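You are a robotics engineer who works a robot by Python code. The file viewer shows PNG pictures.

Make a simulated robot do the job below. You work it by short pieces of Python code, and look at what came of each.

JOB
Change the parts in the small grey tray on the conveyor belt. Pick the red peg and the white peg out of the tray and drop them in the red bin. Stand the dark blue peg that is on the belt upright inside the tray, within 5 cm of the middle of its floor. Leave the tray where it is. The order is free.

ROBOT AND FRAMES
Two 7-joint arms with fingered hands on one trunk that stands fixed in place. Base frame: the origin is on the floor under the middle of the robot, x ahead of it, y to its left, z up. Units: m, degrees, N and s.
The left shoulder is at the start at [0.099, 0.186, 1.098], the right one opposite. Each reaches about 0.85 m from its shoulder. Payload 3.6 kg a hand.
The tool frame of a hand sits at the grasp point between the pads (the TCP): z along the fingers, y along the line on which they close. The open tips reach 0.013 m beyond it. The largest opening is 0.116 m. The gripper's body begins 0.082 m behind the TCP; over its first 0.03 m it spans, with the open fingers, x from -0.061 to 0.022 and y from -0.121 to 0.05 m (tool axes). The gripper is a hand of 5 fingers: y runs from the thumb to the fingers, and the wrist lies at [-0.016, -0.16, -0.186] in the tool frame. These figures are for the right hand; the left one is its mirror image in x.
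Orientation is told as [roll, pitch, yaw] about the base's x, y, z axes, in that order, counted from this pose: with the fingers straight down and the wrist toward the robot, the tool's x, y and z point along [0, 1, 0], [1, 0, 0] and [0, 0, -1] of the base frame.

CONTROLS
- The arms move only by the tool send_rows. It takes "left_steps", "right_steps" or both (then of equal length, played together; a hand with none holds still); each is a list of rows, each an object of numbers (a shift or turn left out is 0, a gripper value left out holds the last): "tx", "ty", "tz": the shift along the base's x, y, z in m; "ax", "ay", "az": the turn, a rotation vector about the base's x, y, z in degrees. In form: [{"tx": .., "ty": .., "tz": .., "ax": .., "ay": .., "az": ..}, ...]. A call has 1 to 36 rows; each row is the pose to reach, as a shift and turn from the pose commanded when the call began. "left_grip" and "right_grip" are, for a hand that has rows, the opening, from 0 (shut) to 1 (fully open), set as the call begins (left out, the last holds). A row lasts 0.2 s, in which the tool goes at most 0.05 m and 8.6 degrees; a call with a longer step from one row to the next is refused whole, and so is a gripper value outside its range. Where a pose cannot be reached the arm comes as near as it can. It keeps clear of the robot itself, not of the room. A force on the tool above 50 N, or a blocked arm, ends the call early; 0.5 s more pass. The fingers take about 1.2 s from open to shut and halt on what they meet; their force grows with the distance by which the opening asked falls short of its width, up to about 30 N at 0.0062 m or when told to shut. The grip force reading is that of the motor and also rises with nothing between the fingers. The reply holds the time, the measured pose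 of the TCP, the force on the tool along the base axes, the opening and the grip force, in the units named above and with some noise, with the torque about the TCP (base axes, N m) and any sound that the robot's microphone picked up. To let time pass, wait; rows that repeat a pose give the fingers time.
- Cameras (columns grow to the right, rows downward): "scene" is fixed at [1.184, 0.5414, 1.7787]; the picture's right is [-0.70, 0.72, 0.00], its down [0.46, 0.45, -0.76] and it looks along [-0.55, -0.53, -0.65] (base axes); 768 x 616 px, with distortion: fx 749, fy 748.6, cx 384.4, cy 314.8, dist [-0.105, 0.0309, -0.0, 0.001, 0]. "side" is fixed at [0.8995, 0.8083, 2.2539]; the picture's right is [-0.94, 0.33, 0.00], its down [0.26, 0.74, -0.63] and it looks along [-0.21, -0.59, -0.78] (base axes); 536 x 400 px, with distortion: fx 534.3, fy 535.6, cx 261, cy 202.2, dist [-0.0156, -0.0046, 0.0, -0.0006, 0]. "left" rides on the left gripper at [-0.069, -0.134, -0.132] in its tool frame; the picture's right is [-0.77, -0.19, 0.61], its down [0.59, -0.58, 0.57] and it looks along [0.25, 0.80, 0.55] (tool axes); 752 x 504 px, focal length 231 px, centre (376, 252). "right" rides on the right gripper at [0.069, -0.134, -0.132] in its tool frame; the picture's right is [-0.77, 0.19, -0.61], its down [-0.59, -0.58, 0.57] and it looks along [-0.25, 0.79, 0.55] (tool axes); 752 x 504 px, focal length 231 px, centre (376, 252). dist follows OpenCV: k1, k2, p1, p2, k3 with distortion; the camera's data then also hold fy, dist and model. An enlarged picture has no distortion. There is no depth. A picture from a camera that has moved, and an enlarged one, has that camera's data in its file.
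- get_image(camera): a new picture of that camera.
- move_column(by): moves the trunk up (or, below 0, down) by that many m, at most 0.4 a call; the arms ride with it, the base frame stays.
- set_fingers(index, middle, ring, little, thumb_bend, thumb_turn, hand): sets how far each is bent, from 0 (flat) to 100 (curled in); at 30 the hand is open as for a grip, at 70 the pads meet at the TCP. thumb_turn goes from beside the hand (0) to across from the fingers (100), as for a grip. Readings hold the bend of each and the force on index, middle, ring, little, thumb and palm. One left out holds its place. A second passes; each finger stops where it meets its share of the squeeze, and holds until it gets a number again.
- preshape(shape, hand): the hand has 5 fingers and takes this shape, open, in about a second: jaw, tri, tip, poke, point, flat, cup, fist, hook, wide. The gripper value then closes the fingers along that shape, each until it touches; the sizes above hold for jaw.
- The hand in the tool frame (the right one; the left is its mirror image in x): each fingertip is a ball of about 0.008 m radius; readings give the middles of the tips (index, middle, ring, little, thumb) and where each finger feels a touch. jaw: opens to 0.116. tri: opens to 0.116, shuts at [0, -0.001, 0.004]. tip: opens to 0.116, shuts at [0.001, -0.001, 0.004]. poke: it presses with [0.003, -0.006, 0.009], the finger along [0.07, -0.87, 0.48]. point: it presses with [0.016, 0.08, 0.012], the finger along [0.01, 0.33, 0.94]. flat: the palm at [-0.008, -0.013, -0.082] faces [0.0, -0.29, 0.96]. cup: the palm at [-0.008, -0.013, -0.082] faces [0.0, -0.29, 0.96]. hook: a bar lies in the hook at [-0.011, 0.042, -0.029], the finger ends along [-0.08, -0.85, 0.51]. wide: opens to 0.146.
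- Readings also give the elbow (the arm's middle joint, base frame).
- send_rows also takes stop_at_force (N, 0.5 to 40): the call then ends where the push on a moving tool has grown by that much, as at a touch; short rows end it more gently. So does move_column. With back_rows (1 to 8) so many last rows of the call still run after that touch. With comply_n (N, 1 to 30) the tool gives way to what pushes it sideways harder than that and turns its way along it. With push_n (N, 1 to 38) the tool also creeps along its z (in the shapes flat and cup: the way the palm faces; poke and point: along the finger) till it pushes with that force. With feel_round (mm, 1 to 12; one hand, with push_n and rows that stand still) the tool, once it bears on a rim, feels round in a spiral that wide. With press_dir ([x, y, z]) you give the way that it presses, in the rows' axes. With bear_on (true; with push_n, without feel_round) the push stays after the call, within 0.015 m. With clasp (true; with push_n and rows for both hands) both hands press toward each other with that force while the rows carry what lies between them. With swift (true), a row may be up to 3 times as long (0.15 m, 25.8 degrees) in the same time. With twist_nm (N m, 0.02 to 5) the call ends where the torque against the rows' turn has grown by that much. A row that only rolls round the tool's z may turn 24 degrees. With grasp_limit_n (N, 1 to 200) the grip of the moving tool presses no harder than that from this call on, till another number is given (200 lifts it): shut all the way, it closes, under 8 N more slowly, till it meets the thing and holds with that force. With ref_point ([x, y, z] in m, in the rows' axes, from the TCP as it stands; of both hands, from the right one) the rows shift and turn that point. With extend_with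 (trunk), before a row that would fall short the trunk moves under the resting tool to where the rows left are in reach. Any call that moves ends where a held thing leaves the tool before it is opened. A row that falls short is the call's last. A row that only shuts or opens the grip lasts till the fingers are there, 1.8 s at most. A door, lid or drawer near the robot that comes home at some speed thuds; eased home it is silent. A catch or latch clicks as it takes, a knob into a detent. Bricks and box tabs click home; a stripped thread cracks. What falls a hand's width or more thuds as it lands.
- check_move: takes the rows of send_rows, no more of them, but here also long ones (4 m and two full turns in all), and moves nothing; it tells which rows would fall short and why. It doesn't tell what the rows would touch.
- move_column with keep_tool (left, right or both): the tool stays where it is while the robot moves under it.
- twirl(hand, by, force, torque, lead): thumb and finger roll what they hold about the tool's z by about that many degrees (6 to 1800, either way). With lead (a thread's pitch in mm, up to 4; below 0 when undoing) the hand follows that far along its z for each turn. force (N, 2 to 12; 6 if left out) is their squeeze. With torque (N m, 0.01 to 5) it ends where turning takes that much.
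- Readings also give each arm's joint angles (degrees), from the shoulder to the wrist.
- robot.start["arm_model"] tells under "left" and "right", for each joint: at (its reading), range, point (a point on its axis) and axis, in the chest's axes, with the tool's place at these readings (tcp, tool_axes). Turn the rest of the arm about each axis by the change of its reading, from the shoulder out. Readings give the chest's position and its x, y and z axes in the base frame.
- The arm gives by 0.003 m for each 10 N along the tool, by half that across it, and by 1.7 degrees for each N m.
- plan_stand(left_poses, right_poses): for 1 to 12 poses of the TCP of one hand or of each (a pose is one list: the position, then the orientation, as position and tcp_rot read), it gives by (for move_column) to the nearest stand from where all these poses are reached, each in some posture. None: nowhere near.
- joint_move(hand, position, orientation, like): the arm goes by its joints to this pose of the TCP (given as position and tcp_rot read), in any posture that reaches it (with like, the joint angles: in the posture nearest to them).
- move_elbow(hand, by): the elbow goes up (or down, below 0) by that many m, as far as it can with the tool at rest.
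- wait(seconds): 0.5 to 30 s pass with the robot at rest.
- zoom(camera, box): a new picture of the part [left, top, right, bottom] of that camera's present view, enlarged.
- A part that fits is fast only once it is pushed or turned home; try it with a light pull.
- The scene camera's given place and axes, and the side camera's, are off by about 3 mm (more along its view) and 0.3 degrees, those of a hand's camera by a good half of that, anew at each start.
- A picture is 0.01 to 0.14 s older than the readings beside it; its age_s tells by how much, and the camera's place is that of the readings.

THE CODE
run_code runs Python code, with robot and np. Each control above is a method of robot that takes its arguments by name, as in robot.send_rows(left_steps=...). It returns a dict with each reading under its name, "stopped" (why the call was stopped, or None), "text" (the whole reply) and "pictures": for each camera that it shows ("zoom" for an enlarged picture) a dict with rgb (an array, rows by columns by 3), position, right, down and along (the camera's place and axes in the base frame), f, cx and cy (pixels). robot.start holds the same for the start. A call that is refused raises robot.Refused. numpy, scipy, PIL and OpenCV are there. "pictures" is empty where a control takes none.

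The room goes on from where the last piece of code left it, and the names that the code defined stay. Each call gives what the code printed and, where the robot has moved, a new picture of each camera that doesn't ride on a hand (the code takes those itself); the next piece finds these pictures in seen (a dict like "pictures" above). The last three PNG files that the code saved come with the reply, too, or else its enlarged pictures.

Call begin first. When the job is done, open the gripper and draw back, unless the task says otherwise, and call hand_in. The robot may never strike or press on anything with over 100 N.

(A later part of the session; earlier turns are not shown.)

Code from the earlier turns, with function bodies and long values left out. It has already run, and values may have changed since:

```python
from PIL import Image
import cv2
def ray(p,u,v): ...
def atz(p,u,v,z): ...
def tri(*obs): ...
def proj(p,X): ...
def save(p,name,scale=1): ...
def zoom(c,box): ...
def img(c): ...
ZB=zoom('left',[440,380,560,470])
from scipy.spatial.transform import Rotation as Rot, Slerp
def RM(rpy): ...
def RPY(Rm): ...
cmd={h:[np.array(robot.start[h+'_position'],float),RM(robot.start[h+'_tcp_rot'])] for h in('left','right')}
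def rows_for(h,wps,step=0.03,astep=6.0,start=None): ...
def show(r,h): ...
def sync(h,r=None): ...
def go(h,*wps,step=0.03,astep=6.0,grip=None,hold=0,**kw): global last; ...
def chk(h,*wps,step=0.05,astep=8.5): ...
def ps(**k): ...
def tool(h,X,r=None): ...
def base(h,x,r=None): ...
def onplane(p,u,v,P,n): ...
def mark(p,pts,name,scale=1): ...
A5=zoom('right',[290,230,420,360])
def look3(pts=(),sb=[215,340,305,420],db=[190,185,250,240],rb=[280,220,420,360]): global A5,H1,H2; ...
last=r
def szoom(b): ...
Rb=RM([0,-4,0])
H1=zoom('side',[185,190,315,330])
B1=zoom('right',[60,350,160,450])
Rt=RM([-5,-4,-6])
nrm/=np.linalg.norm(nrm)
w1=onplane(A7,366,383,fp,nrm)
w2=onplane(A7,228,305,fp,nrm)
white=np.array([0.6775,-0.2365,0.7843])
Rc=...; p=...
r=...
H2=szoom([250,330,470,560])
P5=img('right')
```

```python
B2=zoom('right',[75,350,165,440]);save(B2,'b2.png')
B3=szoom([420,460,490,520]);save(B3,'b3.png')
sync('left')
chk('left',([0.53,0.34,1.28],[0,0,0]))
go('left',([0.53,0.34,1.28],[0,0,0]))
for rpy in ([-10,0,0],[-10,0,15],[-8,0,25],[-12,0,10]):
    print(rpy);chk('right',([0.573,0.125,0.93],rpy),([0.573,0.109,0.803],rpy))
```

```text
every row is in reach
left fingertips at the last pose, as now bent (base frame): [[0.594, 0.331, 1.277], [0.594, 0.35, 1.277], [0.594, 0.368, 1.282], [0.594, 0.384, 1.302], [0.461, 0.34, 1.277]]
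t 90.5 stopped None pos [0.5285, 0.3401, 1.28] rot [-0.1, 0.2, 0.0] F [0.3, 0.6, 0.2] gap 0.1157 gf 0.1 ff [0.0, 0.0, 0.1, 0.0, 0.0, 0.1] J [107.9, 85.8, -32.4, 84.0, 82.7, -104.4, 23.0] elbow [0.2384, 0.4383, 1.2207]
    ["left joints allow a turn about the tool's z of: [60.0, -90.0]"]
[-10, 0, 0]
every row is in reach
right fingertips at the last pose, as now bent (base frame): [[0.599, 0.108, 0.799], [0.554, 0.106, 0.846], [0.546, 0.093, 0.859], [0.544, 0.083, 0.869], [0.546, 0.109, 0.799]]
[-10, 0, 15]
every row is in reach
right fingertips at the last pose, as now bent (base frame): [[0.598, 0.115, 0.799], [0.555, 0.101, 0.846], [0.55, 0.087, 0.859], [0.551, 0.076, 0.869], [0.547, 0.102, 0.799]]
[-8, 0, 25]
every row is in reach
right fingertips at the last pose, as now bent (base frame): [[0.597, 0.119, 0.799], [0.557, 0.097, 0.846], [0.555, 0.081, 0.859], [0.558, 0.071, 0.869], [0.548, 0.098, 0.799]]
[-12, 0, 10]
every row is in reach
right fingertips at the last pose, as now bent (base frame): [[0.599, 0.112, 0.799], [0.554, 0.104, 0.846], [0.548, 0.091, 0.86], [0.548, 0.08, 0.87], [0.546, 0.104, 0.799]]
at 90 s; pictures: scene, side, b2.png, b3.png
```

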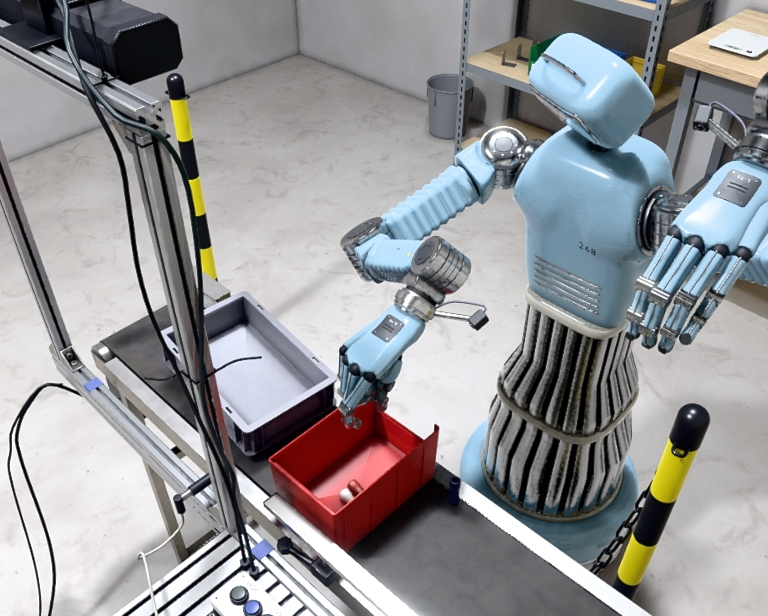

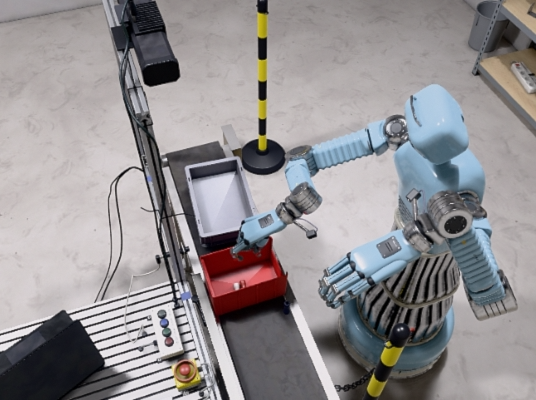

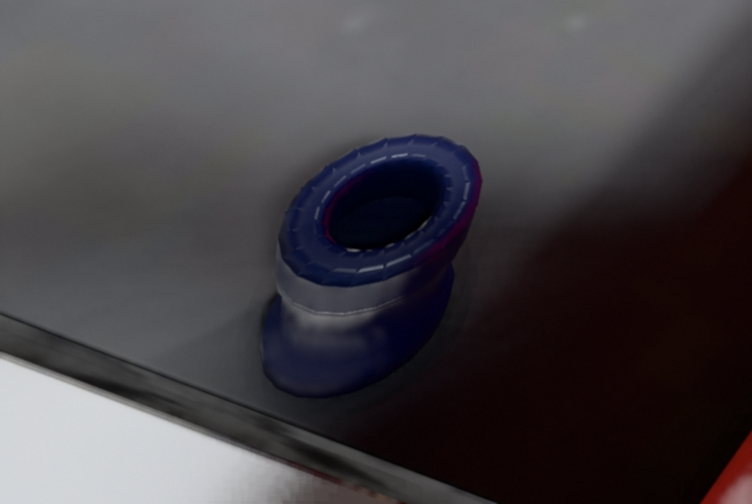

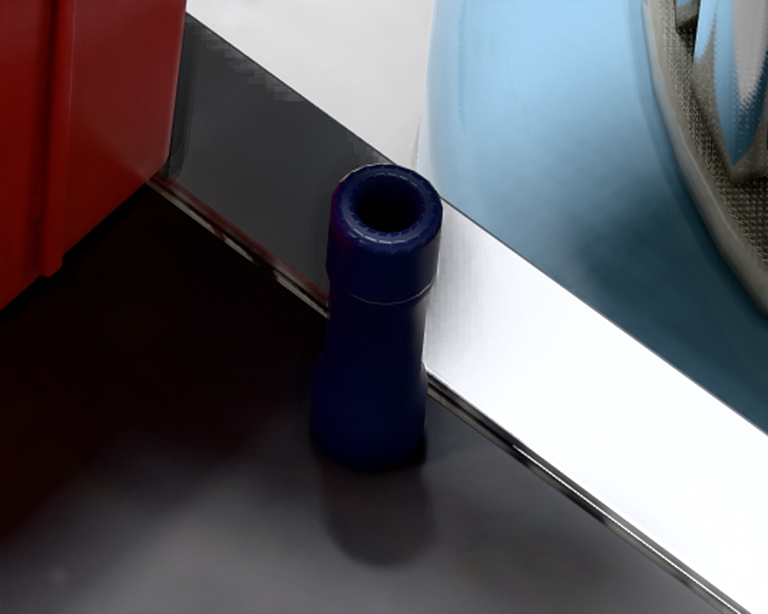

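```python
bt=tri((B1,361,184),(B2,382,205),(B3,387,201));print(bt, tri((B1,361,184),(B2,382,205),(B3,387,201),(ZB,301,248)))
print('bottom',atz(B2,358,315,0.75),atz(B1,343,312,.75),atz(B3,368,423,.75))
r=robot.preshape(shape='tri',hand='right');last=r
r=robot.send_rows(right_steps=[{}]*3,right_grip=0.45);last=r;print(r['right_finger_gap'],r['right_bend'],r['right_fingertips'])
sync('right');Rg=RM([-12,0,0])
r=go('right',([0.59,0.10,0.945],Rg),([0.573,0.115,0.89],Rg),step=0.02,hold=2)
look3([bt[0]],sb=[380,360,540,520],db=[235,230,325,325],rb=[280,240,440,400])
```

```text
(array([0.5674, 0.107 , 0.81  ]), [0.0007, 0.0005, 0.0003]) (array([0.5684, 0.1076, 0.8115]), [0.0017, 0.0015, 0.0002, 0.0029])
bottom [0.5693 0.1075 0.75  ] [0.5676 0.1081 0.75  ] [0.5663 0.1066 0.75  ]
0.053 [52.0, 52.0, 95.0, 96.0, 51.0, 100.0] [[0.0089, 0.0334, 0.005], [-0.0094, 0.0331, 0.0047], [-0.026, -0.0268, -0.051], [-0.0367, -0.0293, -0.0594], [-0.0005, -0.0355, 0.0054]]
t 96.4 stopped None pos [0.5714, 0.1139, 0.8908] rot [-12.0, -0.1, 0.1] F [0.5, -0.1, -0.2] gap 0.053 gf 0.0 ff [0.1, 0.0, 0.1, 0.1, 0.0, 0.0] J [83.9, 12.4, -58.2, 94.6, 20.8, -110.3, 69.9] elbow [0.3946, -0.1423, 1.0057]
    ["right joints allow a turn about the tool's z of: [50.0, -110.0]"]
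at 96 s; pictures: scene, side, a5.png, h1.png, h2.png
```

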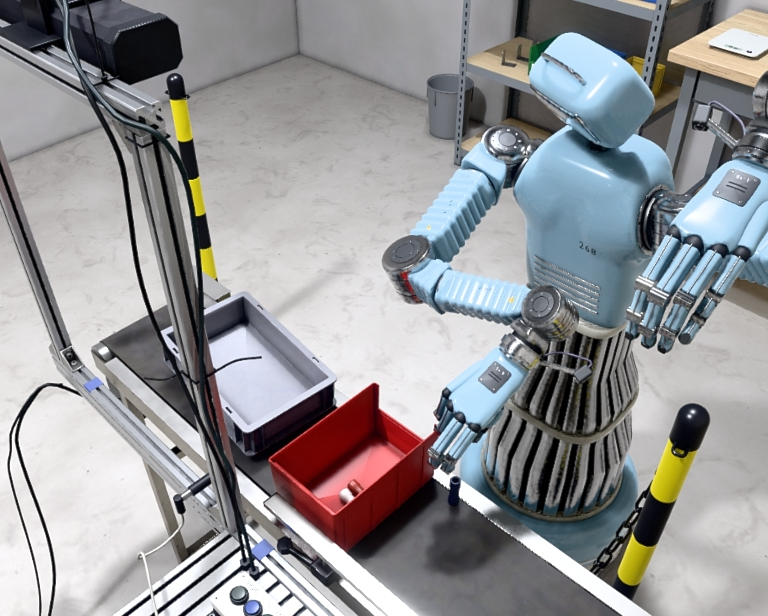

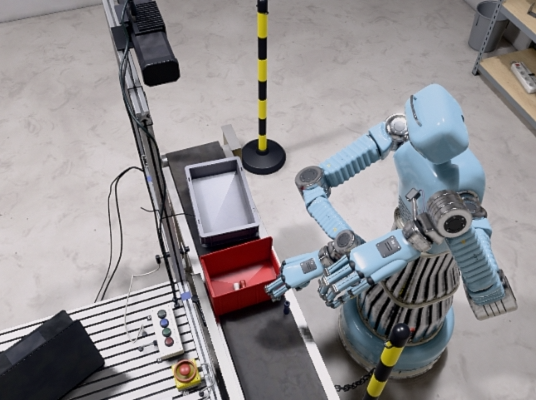

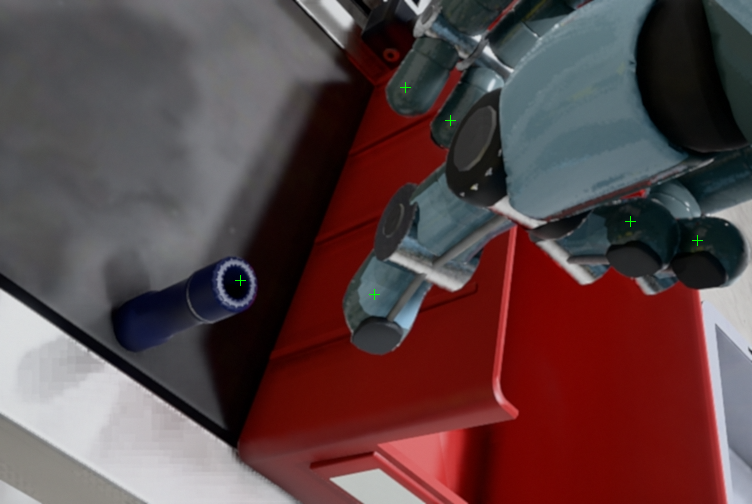

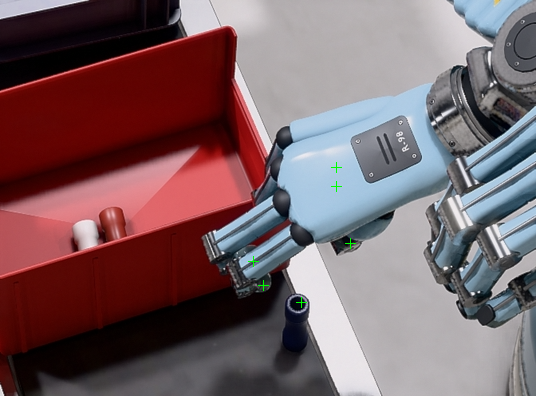

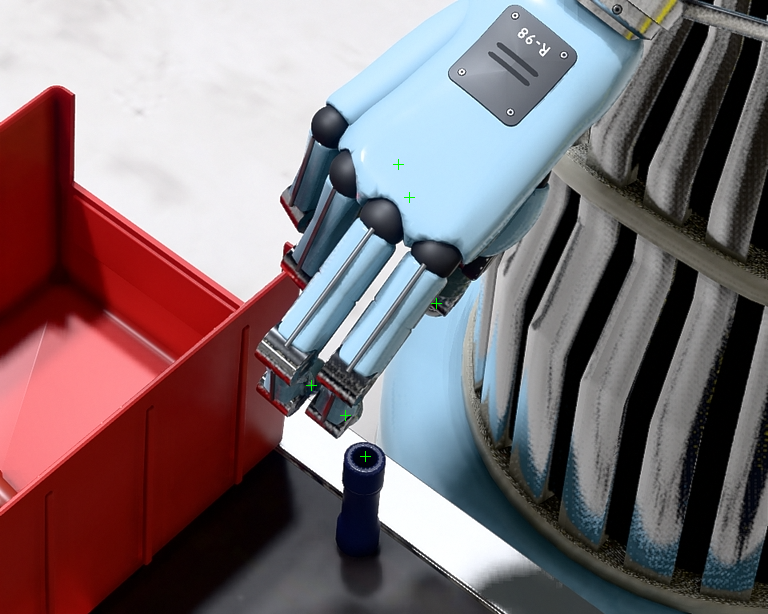

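```python
bt=tri((B1,361,184),(B2,382,205),(B3,387,201),(A5,235,285));print(bt)
print('bin corner',tri((A5,516,413),(H2,290,245)))
sync('right')
r=go('right',([0.568,0.113,0.835],Rg),step=0.008,hold=2,stop_at_force=2)
print(last.get('right_touch'))
look3([bt[0]],sb=[400,420,510,520],db=[250,260,325,325],rb=[290,240,450,380])
```

```text
(array([0.5671, 0.107 , 0.8089]), [0.0008, 0.0009, 0.0007, 0.0011])
bin corner (array([0.546 , 0.042 , 0.8752]), [0.0006, 0.0006])
t 99.2 stopped None pos [0.5682, 0.1151, 0.8349] rot [-12.0, -0.1, 0.2] F [0.2, 0.4, -0.5] gap 0.053 gf 0.1 ff [0.1, 0.0, 0.0, 0.0, 0.0, 0.1] J [81.4, 13.1, -66.0, 93.6, 20.3, -105.1, 76.2] elbow [0.3899, -0.1512, 0.9914]
    ["right joints allow a turn about the tool's z of: [50.0, -110.0]"]
None
at 99 s; pictures: scene, side, a5.png, h1.png, h2.png
```

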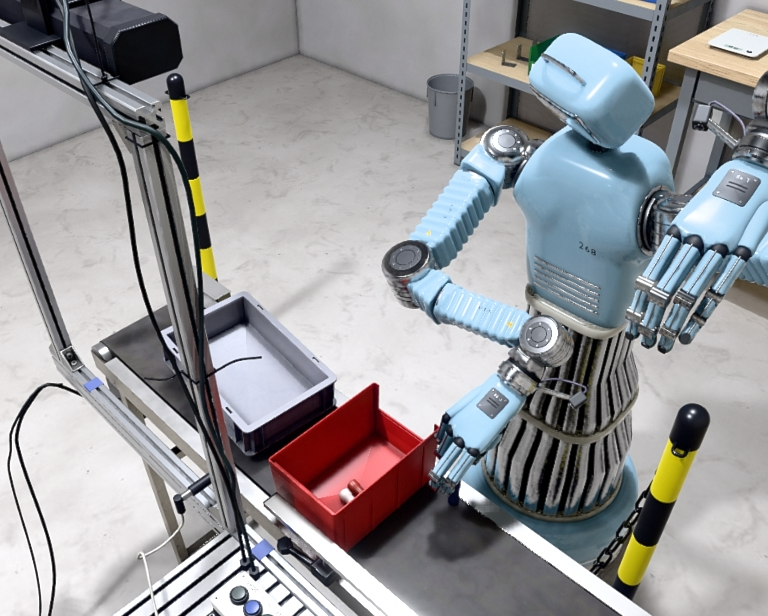

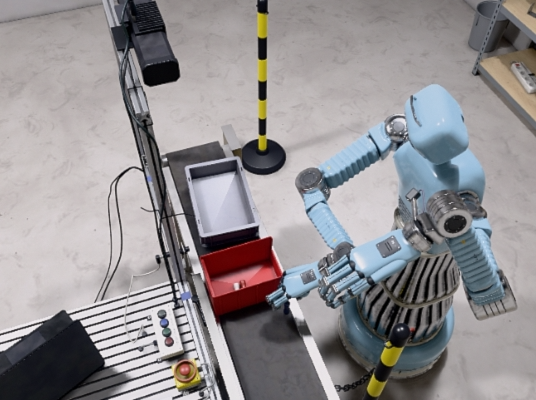

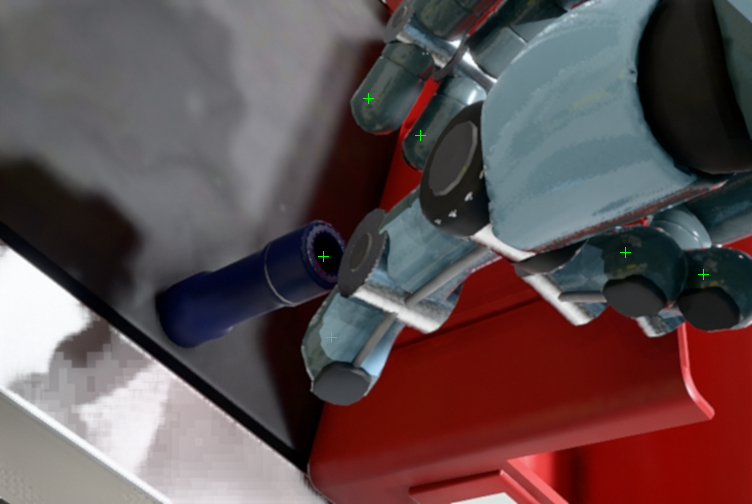

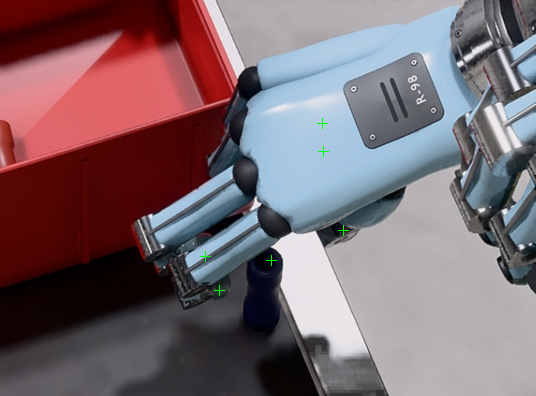

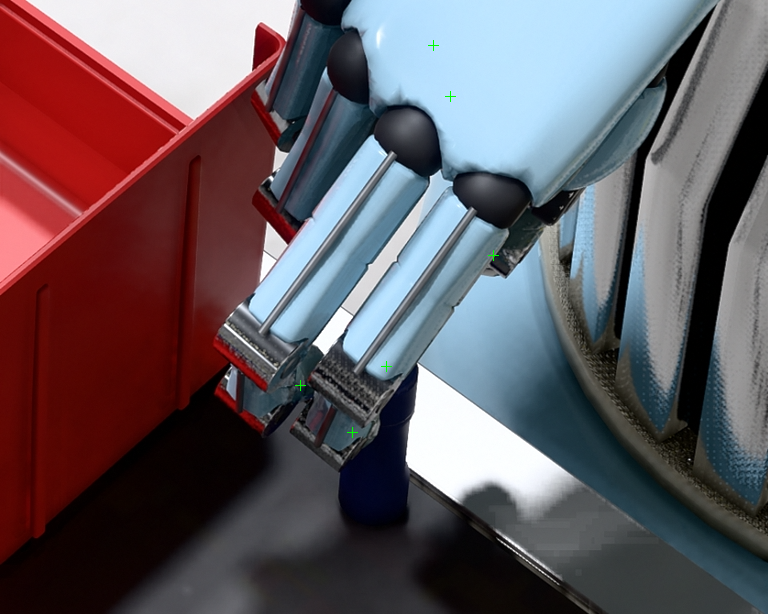

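```python
sync('right')
r=go('right',([0.5675,0.1088,0.8055],Rg),step=0.005,hold=2,stop_at_force=2)
print(last.get('right_touch'))
r=go('right',(cmd['right'][0],Rg),grip=0.27,hold=3)
print(last.get('right_touch'),last['right_fingertips'],tool('right',[0.5672,0.107,0.801]))
look3([bt[0]],sb=[400,420,510,520],db=[250,260,325,325],rb=[290,240,450,380])
```

```text
t 101.2 stopped None pos [0.5697, 0.1074, 0.8057] rot [-12.0, -0.1, 0.2] F [-0.9, -0.6, -0.2] gap 0.053 gf 0.0 ff [0.0, 0.0, 0.0, 0.1, 0.1, 0.0] J [78.4, 13.6, -68.1, 93.2, 17.9, -102.5, 77.1] elbow [0.3849, -0.1582, 0.9737]
    ["right joints allow a turn about the tool's z of: [50.0, -110.0]"]
None
t 103.0 stopped None pos [0.5697, 0.1074, 0.8058] rot [-12.0, -0.1, 0.2] F [0.4, -0.4, -0.3] gap 0.0318 gf 0.1 ff [0.0, 0.0, 0.0, 0.0, 0.1, 0.1] J [78.4, 13.6, -68.1, 93.2, 17.9, -102.5, 77.1] elbow [0.3849, -0.1582, 0.9737]
    ["right joints allow a turn about the tool's z of: [50.0, -110.0]"]
None [[0.0096, 0.023, 0.0051], [-0.0093, 0.0226, 0.0056], [-0.0261, -0.0259, -0.0505], [-0.0367, -0.0293, -0.0594], [0.0007, -0.0244, 0.004]] [ 0.0006 -0.0025  0.0048]
at 103 s; pictures: scene, side, a5.png, h1.png, h2.png
```

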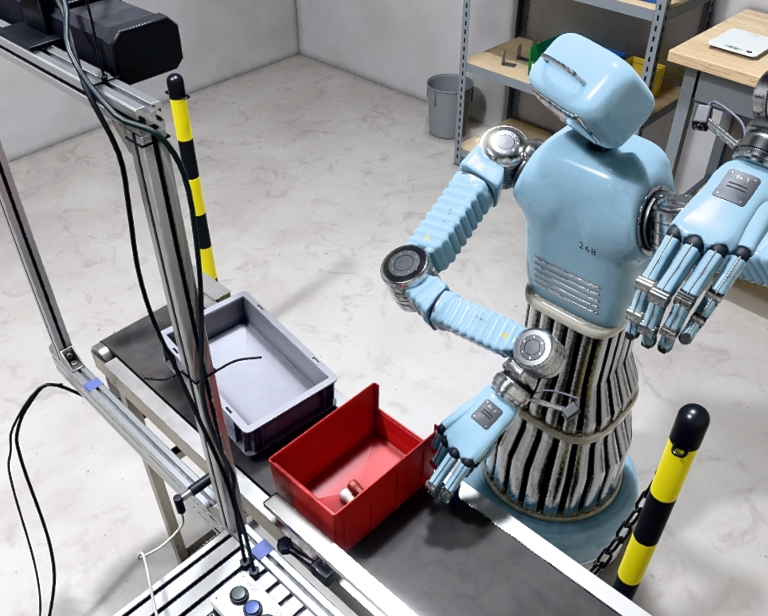

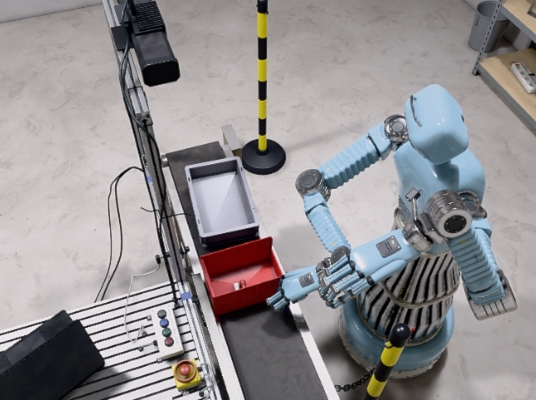

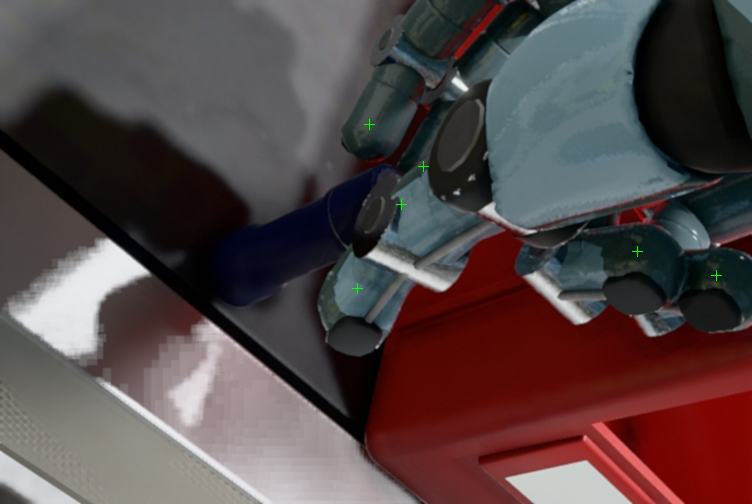

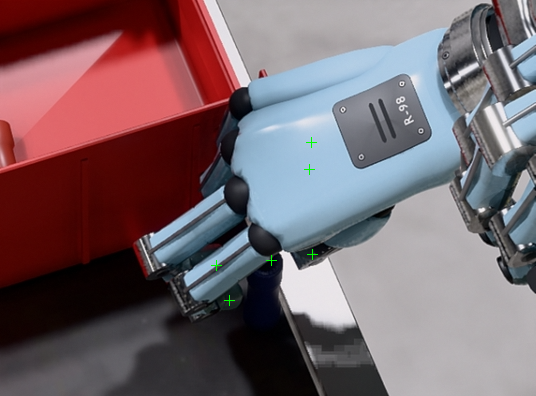

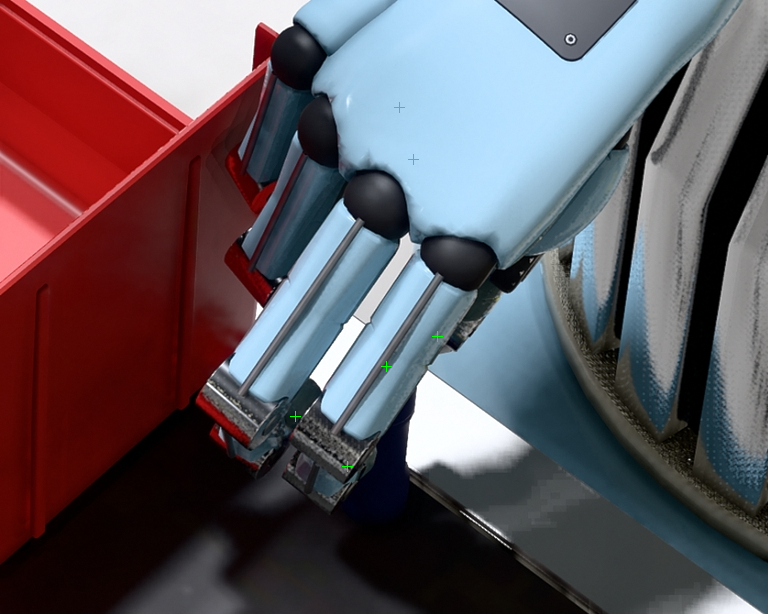

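```python
sync('right')
r=go('right',([0.5672,0.1085,0.8055],None),hold=3)
print(tool('right',[0.5672,0.107,0.801]))
e=np.array([0.5672,0.1085,0.8055])-r['right_position']
if np.linalg.norm(e)>0.0012:
    r=go('right',(cmd['right'][0]+e,None),hold=3);print(tool('right',[0.5672,0.107,0.801]))
r=go('right',(cmd['right'][0],None),grip=0.0,grasp_limit_n=6,hold=4)
print(last.get('right_touch'),last['right_fingertips'])
look3([bt[0],[0.5672,0.107,0.75]],sb=[400,420,510,520],db=[250,260,325,325],rb=[290,240,450,380])
```

```text
t 103.8 stopped None pos [0.5655, 0.1088, 0.8056] rot [-12.0, -0.1, 0.2] F [-0.5, 0.6, 0.5] gap 0.0318 gf 0.0 ff [0.1, 0.0, 0.0, 0.1, 0.0, 0.1] J [78.3, 13.4, -68.2, 93.6, 17.8, -103.1, 77.4] elbow [0.3849, -0.1575, 0.9721]
    ["right joints allow a turn about the tool's z of: [50.0, -110.0]"]
[-0.0008  0.0017  0.0049]
t 104.7 stopped None pos [0.5681, 0.1092, 0.8049] rot [-12.0, -0.1, 0.2] F [0.4, 0.1, 0.5] gap 0.0318 gf 0.0 ff [0.0, 0.1, 0.0, 0.1, 0.0, 0.1] J [78.3, 13.4, -68.2, 93.3, 17.7, -102.7, 77.2] elbow [0.3849, -0.1575, 0.9721]
    ["right joints allow a turn about the tool's z of: [50.0, -110.0]"]
[-0.0013 -0.0009  0.0043]
t 106.7 stopped None pos [0.5681, 0.1092, 0.8048] rot [-12.0, -0.1, 0.2] F [0.4, -0.4, -0.3] gap 0.0186 gf 6.2 ff [4.2, 3.0, 0.0, 0.0, 6.5, 0.1] J [78.3, 13.4, -68.2, 93.3, 17.7, -102.7, 77.2] elbow [0.3849, -0.1575, 0.9721]
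    ["right joints allow a turn about the tool's z of: [50.0, -110.0]"]
[[0.0057, 0.0122, 0.0053], [-0.0052, 0.0101, 0.003], None, None, [0.0011, -0.0045, 0.0047]] [[0.0084, 0.0167, 0.0046], [-0.0086, 0.0151, 0.0036], [-0.0262, -0.0277, -0.064], [-0.0384, -0.0278, -0.0709], [-0.0003, -0.0111, 0.0024]]
at 107 s; pictures: scene, side, a5.png, h1.png, h2.png
```

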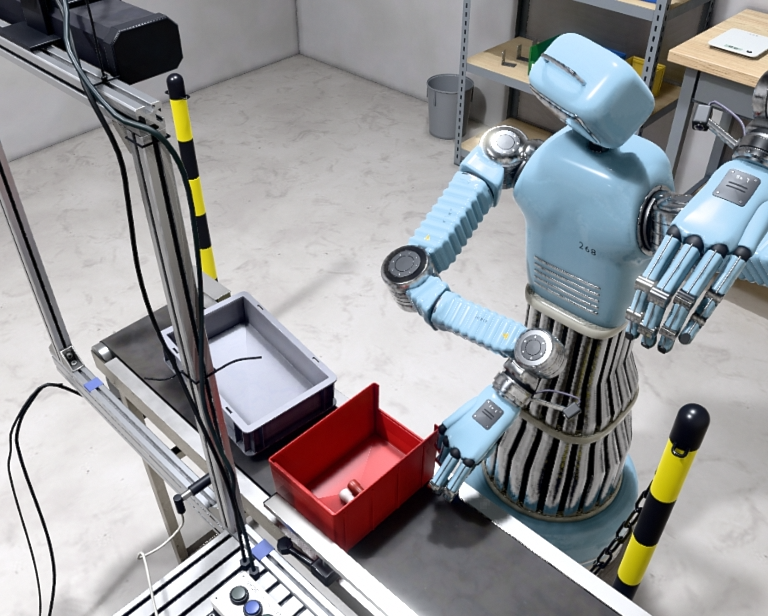

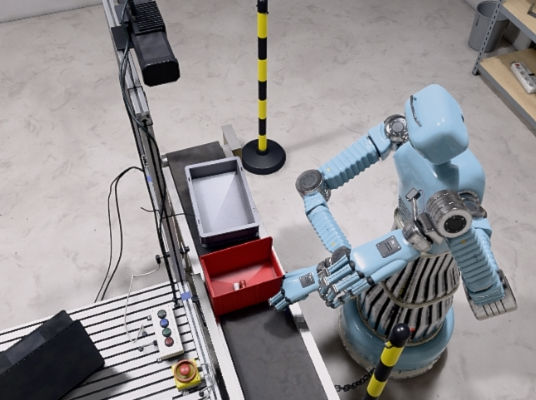

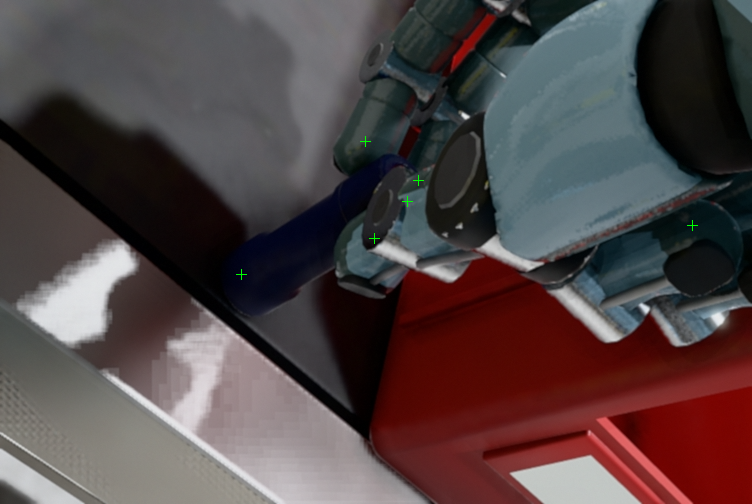

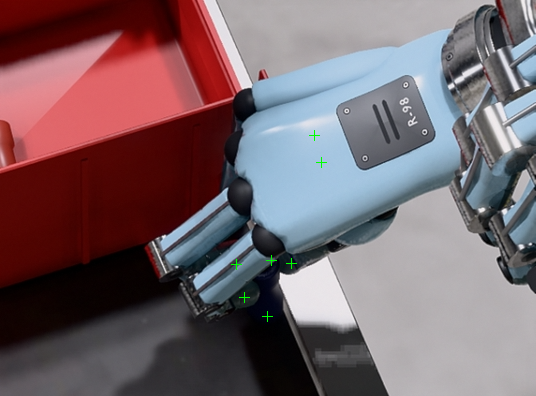

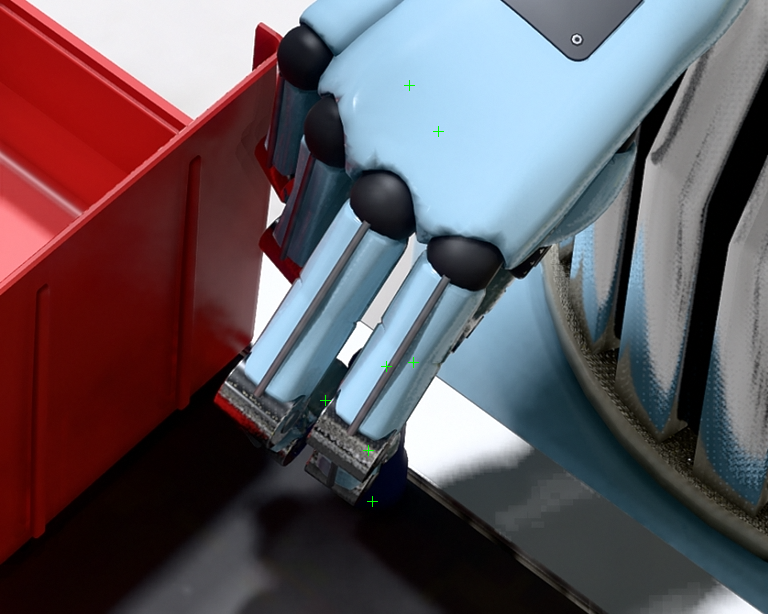

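```python
p,Rc=cmd['right']
r=go('right',(p+[0.002,0.003,0.02],Rc),step=0.005,hold=1)
print(last.get('right_touch'))
if r['right_finger_gap']>0.012 and not r['stopped']:
    r=go('right',(p+[0.008,0.008,0.09],Rc),([0.59,0.10,0.965],Rc),step=0.012,hold=1)
    print(last.get('right_touch'))
look3([],sb=[390,370,500,480],db=[240,245,315,315],rb=[290,240,450,380])
```

```text
t 108.2 stopped None pos [0.5685, 0.1103, 0.8266] rot [-12.0, -0.1, 0.2] F [0.1, 0.0, -0.5] gap 0.0186 gf 6.2 ff [4.1, 3.2, 0.0, 0.1, 6.4, 0.0] J [80.0, 13.3, -66.1, 93.7, 19.1, -104.4, 75.9] elbow [0.3887, -0.156, 0.9861]
    ["right joints allow a turn about the tool's z of: [50.0, -110.0]"]
[[0.0062, 0.0124, 0.0051], [-0.0058, 0.0097, 0.0031], None, None, [0.0005, -0.0044, 0.0043]]
t 111.2 stopped None pos [0.589, 0.1008, 0.9642] rot [-12.0, 0.0, -0.4] F [0.2, -0.6, 0.7] gap 0.0186 gf 6.0 ff [4.2, 3.0, 0.0, 0.1, 6.3, 0.0] J [93.7, 17.3, -56.0, 93.2, 31.5, -111.0, 69.0] elbow [0.408, -0.1531, 1.0659]
    ["right joints allow a turn about the tool's z of: [50.0, -110.0]"]
[[0.0056, 0.0126, 0.0055], [-0.0052, 0.0101, 0.0028], None, None, [0.0008, -0.0046, 0.0042]]
at 111 s; pictures: scene, side, a5.png, h1.png, h2.png
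```

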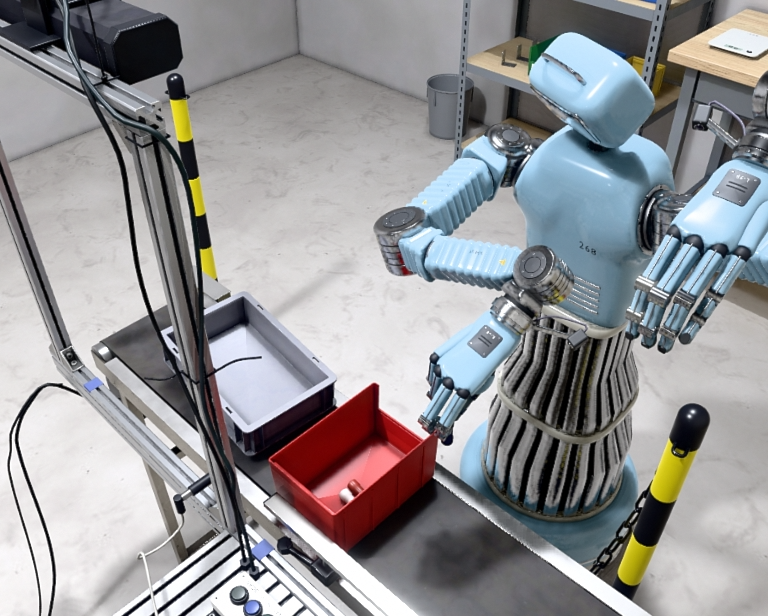

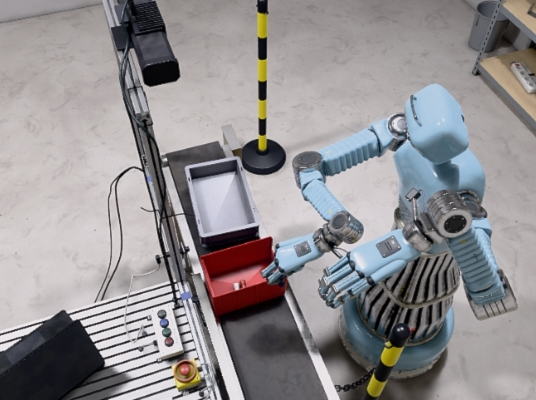

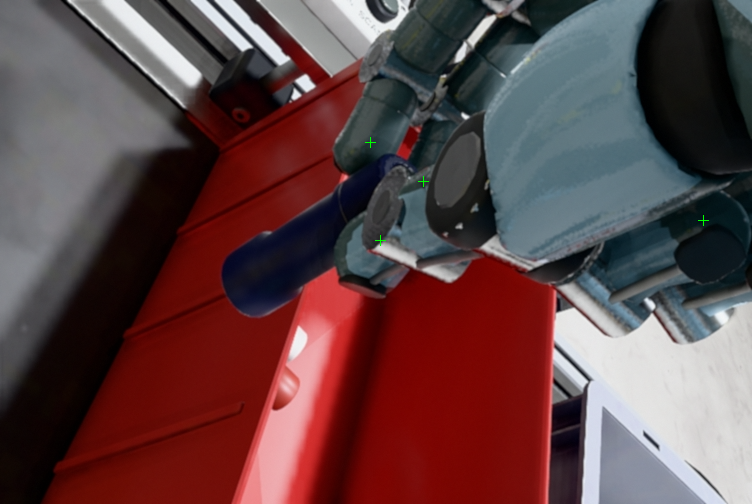

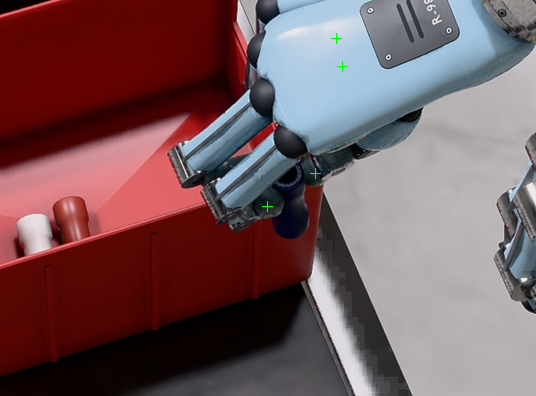

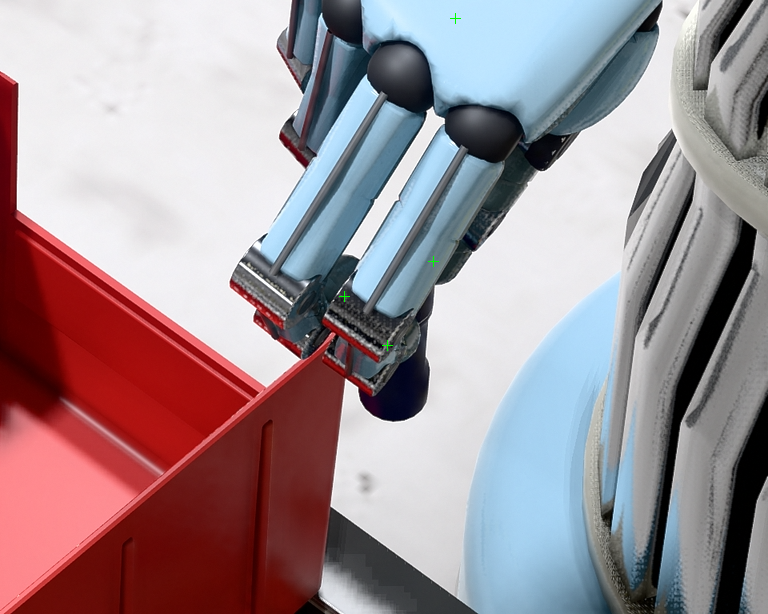

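```python
sync('right')
Rp=RM([-17,-5,0])
chk('right',([0.60,0.05,0.975],Rc),([0.635,-0.20,0.975],Rp),([0.64,-0.33,0.94],Rp),([0.646,-0.335,0.835],Rp))
r=go('right',([0.60,0.05,0.975],Rc),([0.635,-0.20,0.975],Rp),([0.64,-0.33,0.94],Rp),step=0.018,hold=2)
print(last.get('right_touch'))
r=go('right',([0.645,-0.332,0.875],Rp),step=0.012,hold=2)
look3([],sb=[200,290,290,385],db=[190,165,260,220],rb=[290,240,450,380])
```

```text
every row is in reach
right fingertips at the last pose, as now bent (base frame): [[0.663, -0.329, 0.83], [0.661, -0.346, 0.836], [0.614, -0.342, 0.903], [0.612, -0.352, 0.913], [0.635, -0.337, 0.832]]
t 117.0 stopped None pos [0.6371, -0.3302, 0.9387] rot [-17.4, -5.1, 0.0] F [0.3, -0.2, -0.5] gap 0.0091 gf 5.9 ff [3.9, 2.4, 0.0, 0.0, 5.7, 0.0] J [67.5, 85.7, -53.3, 112.8, 42.7, -62.9, 50.7] elbow [0.2357, -0.4682, 1.1124]
    ["right joints allow a turn about the tool's z of: [120.0, -90.0]"]
[[0.0055, 0.0119, 0.0049], [-0.006, 0.0095, 0.0022], None, None, [0.0006, -0.0041, 0.004]]
t 118.8 stopped None pos [0.6436, -0.331, 0.8748] rot [-17.4, -5.0, 0.0] F [-0.1, 0.1, -0.1] gap 0.0082 gf 6.0 ff [3.7, 3.1, 0.1, 0.0, 5.7, 0.0] J [60.8, 81.3, -55.1, 110.4, 33.0, -59.1, 55.5] elbow [0.2446, -0.464, 1.0788]
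    ["right joints allow a turn about the tool's z of: [60.0, -20.0]"]
at 119 s; pictures: scene, side, a5.png, h1.png, h2.png
```

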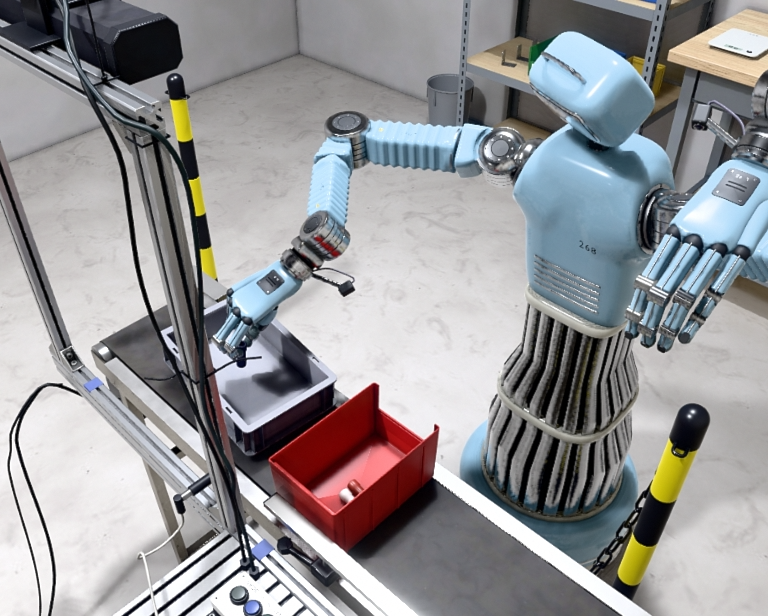

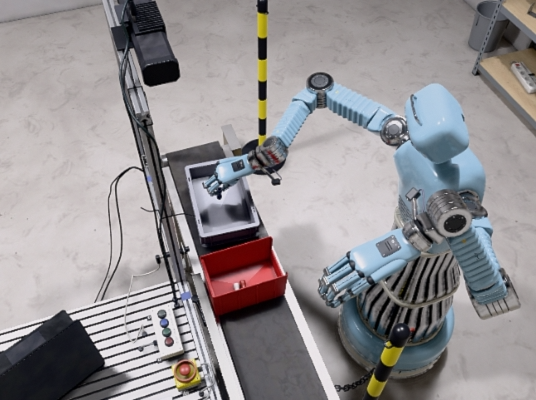

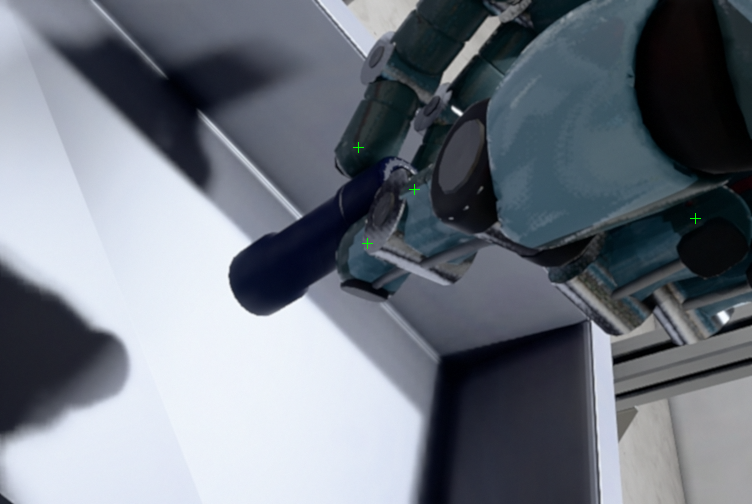

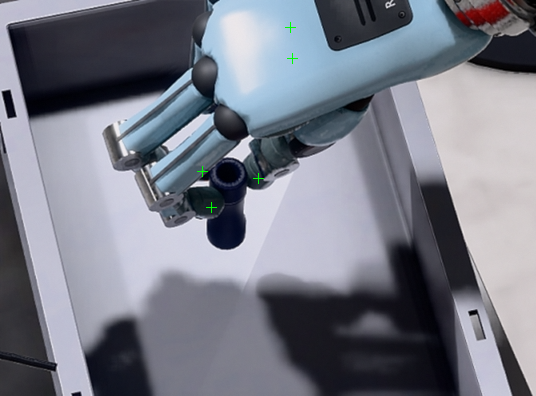

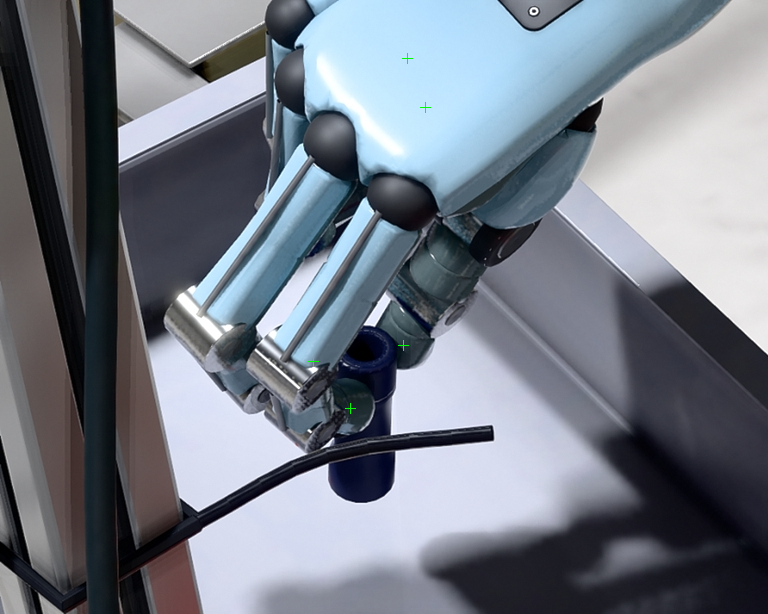

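```python
print(last['right_fingertips'],last.get('right_touch'),last['right_bend'])
def circ(c,a,r,n=24):
    a=a/np.linalg.norm(a);u=np.cross(a,[1,0,0]);u/=np.linalg.norm(u);v=np.cross(a,u)
    return [c+r*(np.cos(t)*u+np.sin(t)*v) for t in np.linspace(0,2*np.pi,n,endpoint=False)]
def drawpeg(p,bot,a,name,scale=1,L=0.06):
    im=np.ascontiguousarray(p['rgb']).copy()
    if scale!=1: im=cv2.resize(im,None,fx=scale,fy=scale,interpolation=cv2.INTER_CUBIC)
    for h in (0,L-0.017,L):
        for X in circ(bot+a*h,a,0.0098):
            u,v=proj(p,X)*scale;cv2.circle(im,(int(round(u)),int(round(v))),1,(0,255,0),-1)
    Image.fromarray(im).save(name)
# plane normals from the axis direction in each picture
def pl(p,a,b):
    n=np.cross(ray(p,*a)[1],ray(p,*b)[1]);return n/np.linalg.norm(n)
N=np.array([pl(H2,(368,347),(361,478)),pl(H1,(229,175),(226,232)),pl(A5,(252,285),(400,187))])
axv=np.linalg.svd(N)[2][-1];axv*=np.sign(axv[2]);print('axis',axv,N@axv)
top=tri((H2,368,347),(A5,402,186));bot=tri((H2,361,478),(A5,252,285));print(top,bot,top[0]-bot[0])
print(tri((H1,229,175),(A5,402,186)),tri((H1,226,232),(A5,252,285)))
drawpeg(A5,bot[0],axv,'a5.png');drawpeg(H1,bot[0],axv,'h1.png',1.5);drawpeg(H2,bot[0],axv,'h2.png')
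```

```text
[[0.0092, 0.0151, 0.0041], [-0.0093, 0.0144, 0.004], [-0.0262, -0.0253, -0.0653], [-0.0387, -0.0272, -0.0721], [-0.0002, -0.0102, 0.0034]] [[0.0052, 0.0122, 0.0051], [-0.0062, 0.0105, 0.0025], None, None, [-0.0012, -0.0059, 0.0039]] [64.0, 66.0, 100.0, 100.0, 69.0, 100.0]
axis [-0.0278  0.2086  0.9776] [ 0.0014 -0.0014 -0.0005]
(array([ 0.6464, -0.3303,  0.8798]), [0.0001, 0.0001]) (array([ 0.6482, -0.3425,  0.8225]), [0.0001, 0.0001]) [-0.0018  0.0122  0.0572]
(array([ 0.6477, -0.3313,  0.8791]), [0.0, 0.0]) (array([ 0.6489, -0.3436,  0.8223]), [0.0006, 0.0006])
at 119 s; pictures: a5.png, h1.png, h2.png
```

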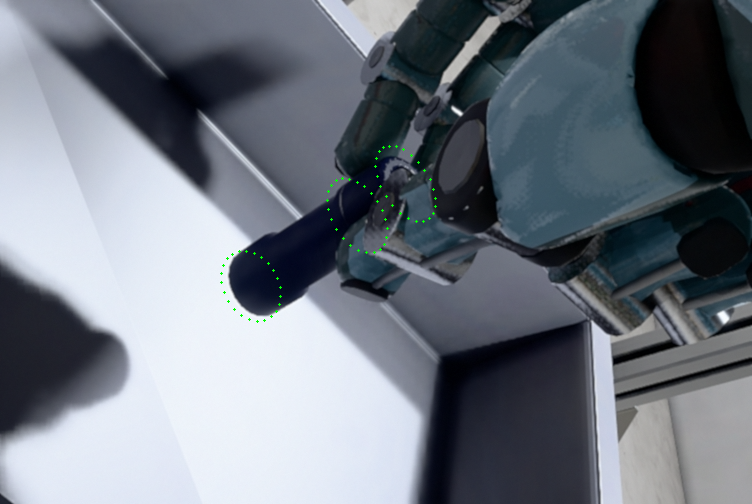

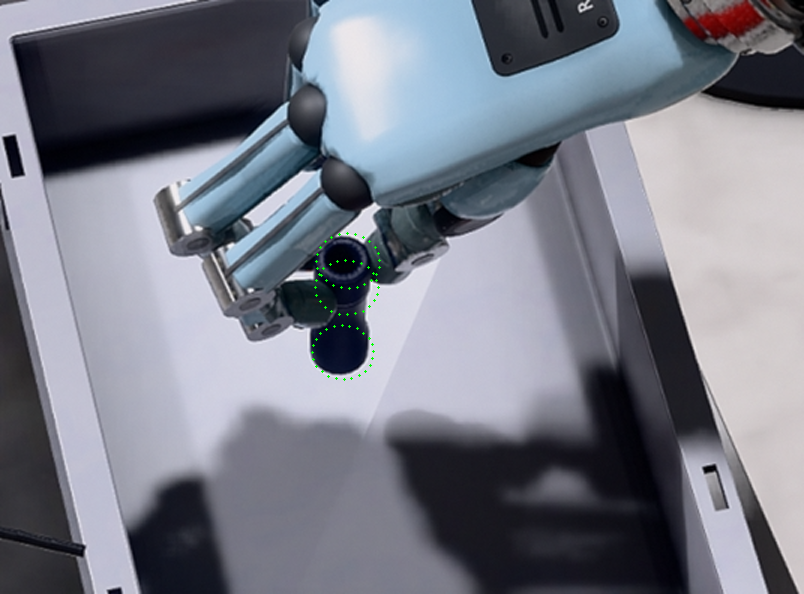

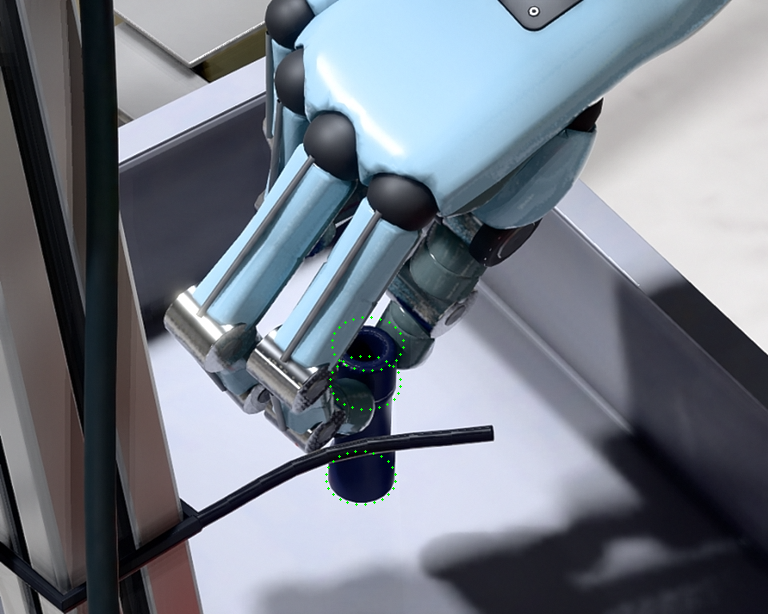

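```python
nrm=np.array([0.007,0.087,0.996]);nrm/=np.linalg.norm(nrm)
F0=np.array([0.646,-0.289,0.779])
def floorpt(x,y): return np.array([x,y,F0[2]-(nrm[0]*(x-F0[0])+nrm[1]*(y-F0[1]))/nrm[2]])
ctr=floorpt(0.647,-0.338);print(ctr)
def align(a,b):
    v=np.cross(a,b);return Rot.from_rotvec(v/np.linalg.norm(v)*np.arcsin(np.linalg.norm(v))).as_matrix()
sync('right');p,Rc=cmd['right']
bot_t=Rc.T@(bot[0]-p);ax_t=Rc.T@axv;print(bot_t,ax_t)
Rn=align(axv,nrm)@Rc;print(RPY(Rn))
r=go('right',(ctr+nrm*0.035-Rn@bot_t,Rn),(ctr+nrm*0.012-Rn@bot_t,Rn),step=0.008,astep=2.5,hold=2)
print(last['right_fingertips'],last.get('right_touch'))
A5=zoom('right',[310,260,410,340]);H1=zoom('side',[205,178,240,208]);H2=szoom([218,335,262,385])
pb=base('right',bot_t);pa=RM(last['right_tcp_rot'])@ax_t
def drawpeg(p,bot,a,name,scale=1,L=0.058,rad=0.0089):
    im=np.ascontiguousarray(p['rgb']).copy()
    im=(255*(im/255.)**0.7).astype(np.uint8)
    if scale!=1: im=cv2.resize(im,None,fx=scale,fy=scale,interpolation=cv2.INTER_CUBIC)
    for h in (0,L-0.016,L):
        for X in circ(bot+a*h,a,rad):
            u,v=proj(p,X)*scale;cv2.circle(im,(int(round(u)),int(round(v))),1,(0,255,0),-1)
    Image.fromarray(im).save(name)
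drawpeg(A5,pb,pa,'a5.png');drawpeg(H1,pb,pa,'h1.png');drawpeg(H2,pb,pa,'h2.png')
```

```text
[ 0.647  -0.338   0.7833]
[0.0047 0.0001 0.0535] [-0.0929  0.0575 -0.994 ]
[-10.3429  -2.9711  -0.7142]
t 120.6 stopped None pos [0.6466, -0.3328, 0.8492] rot [-10.0, -3.1, -0.6] F [0.6, -0.3, 0.3] gap 0.0082 gf 6.2 ff [4.7, 4.1, 0.0, 0.0, 6.6, 0.0] J [59.8, 82.4, -56.3, 106.7, 38.5, -51.1, 56.7] elbow [0.2368, -0.4692, 1.0782]
    ["right joints allow a turn about the tool's z of: [110.0, -20.0]"]
[[0.0092, 0.0151, 0.0041], [-0.0088, 0.0149, 0.0049], [-0.0262, -0.0253, -0.0653], [-0.0387, -0.0272, -0.0721], [-0.0003, -0.0108, 0.0042]] [[0.0051, 0.0123, 0.0048], [-0.0051, 0.0101, 0.0045], None, None, [0.0007, -0.005, 0.004]]
at 121 s; pictures: scene, side, a5.png, h1.png, h2.png
```

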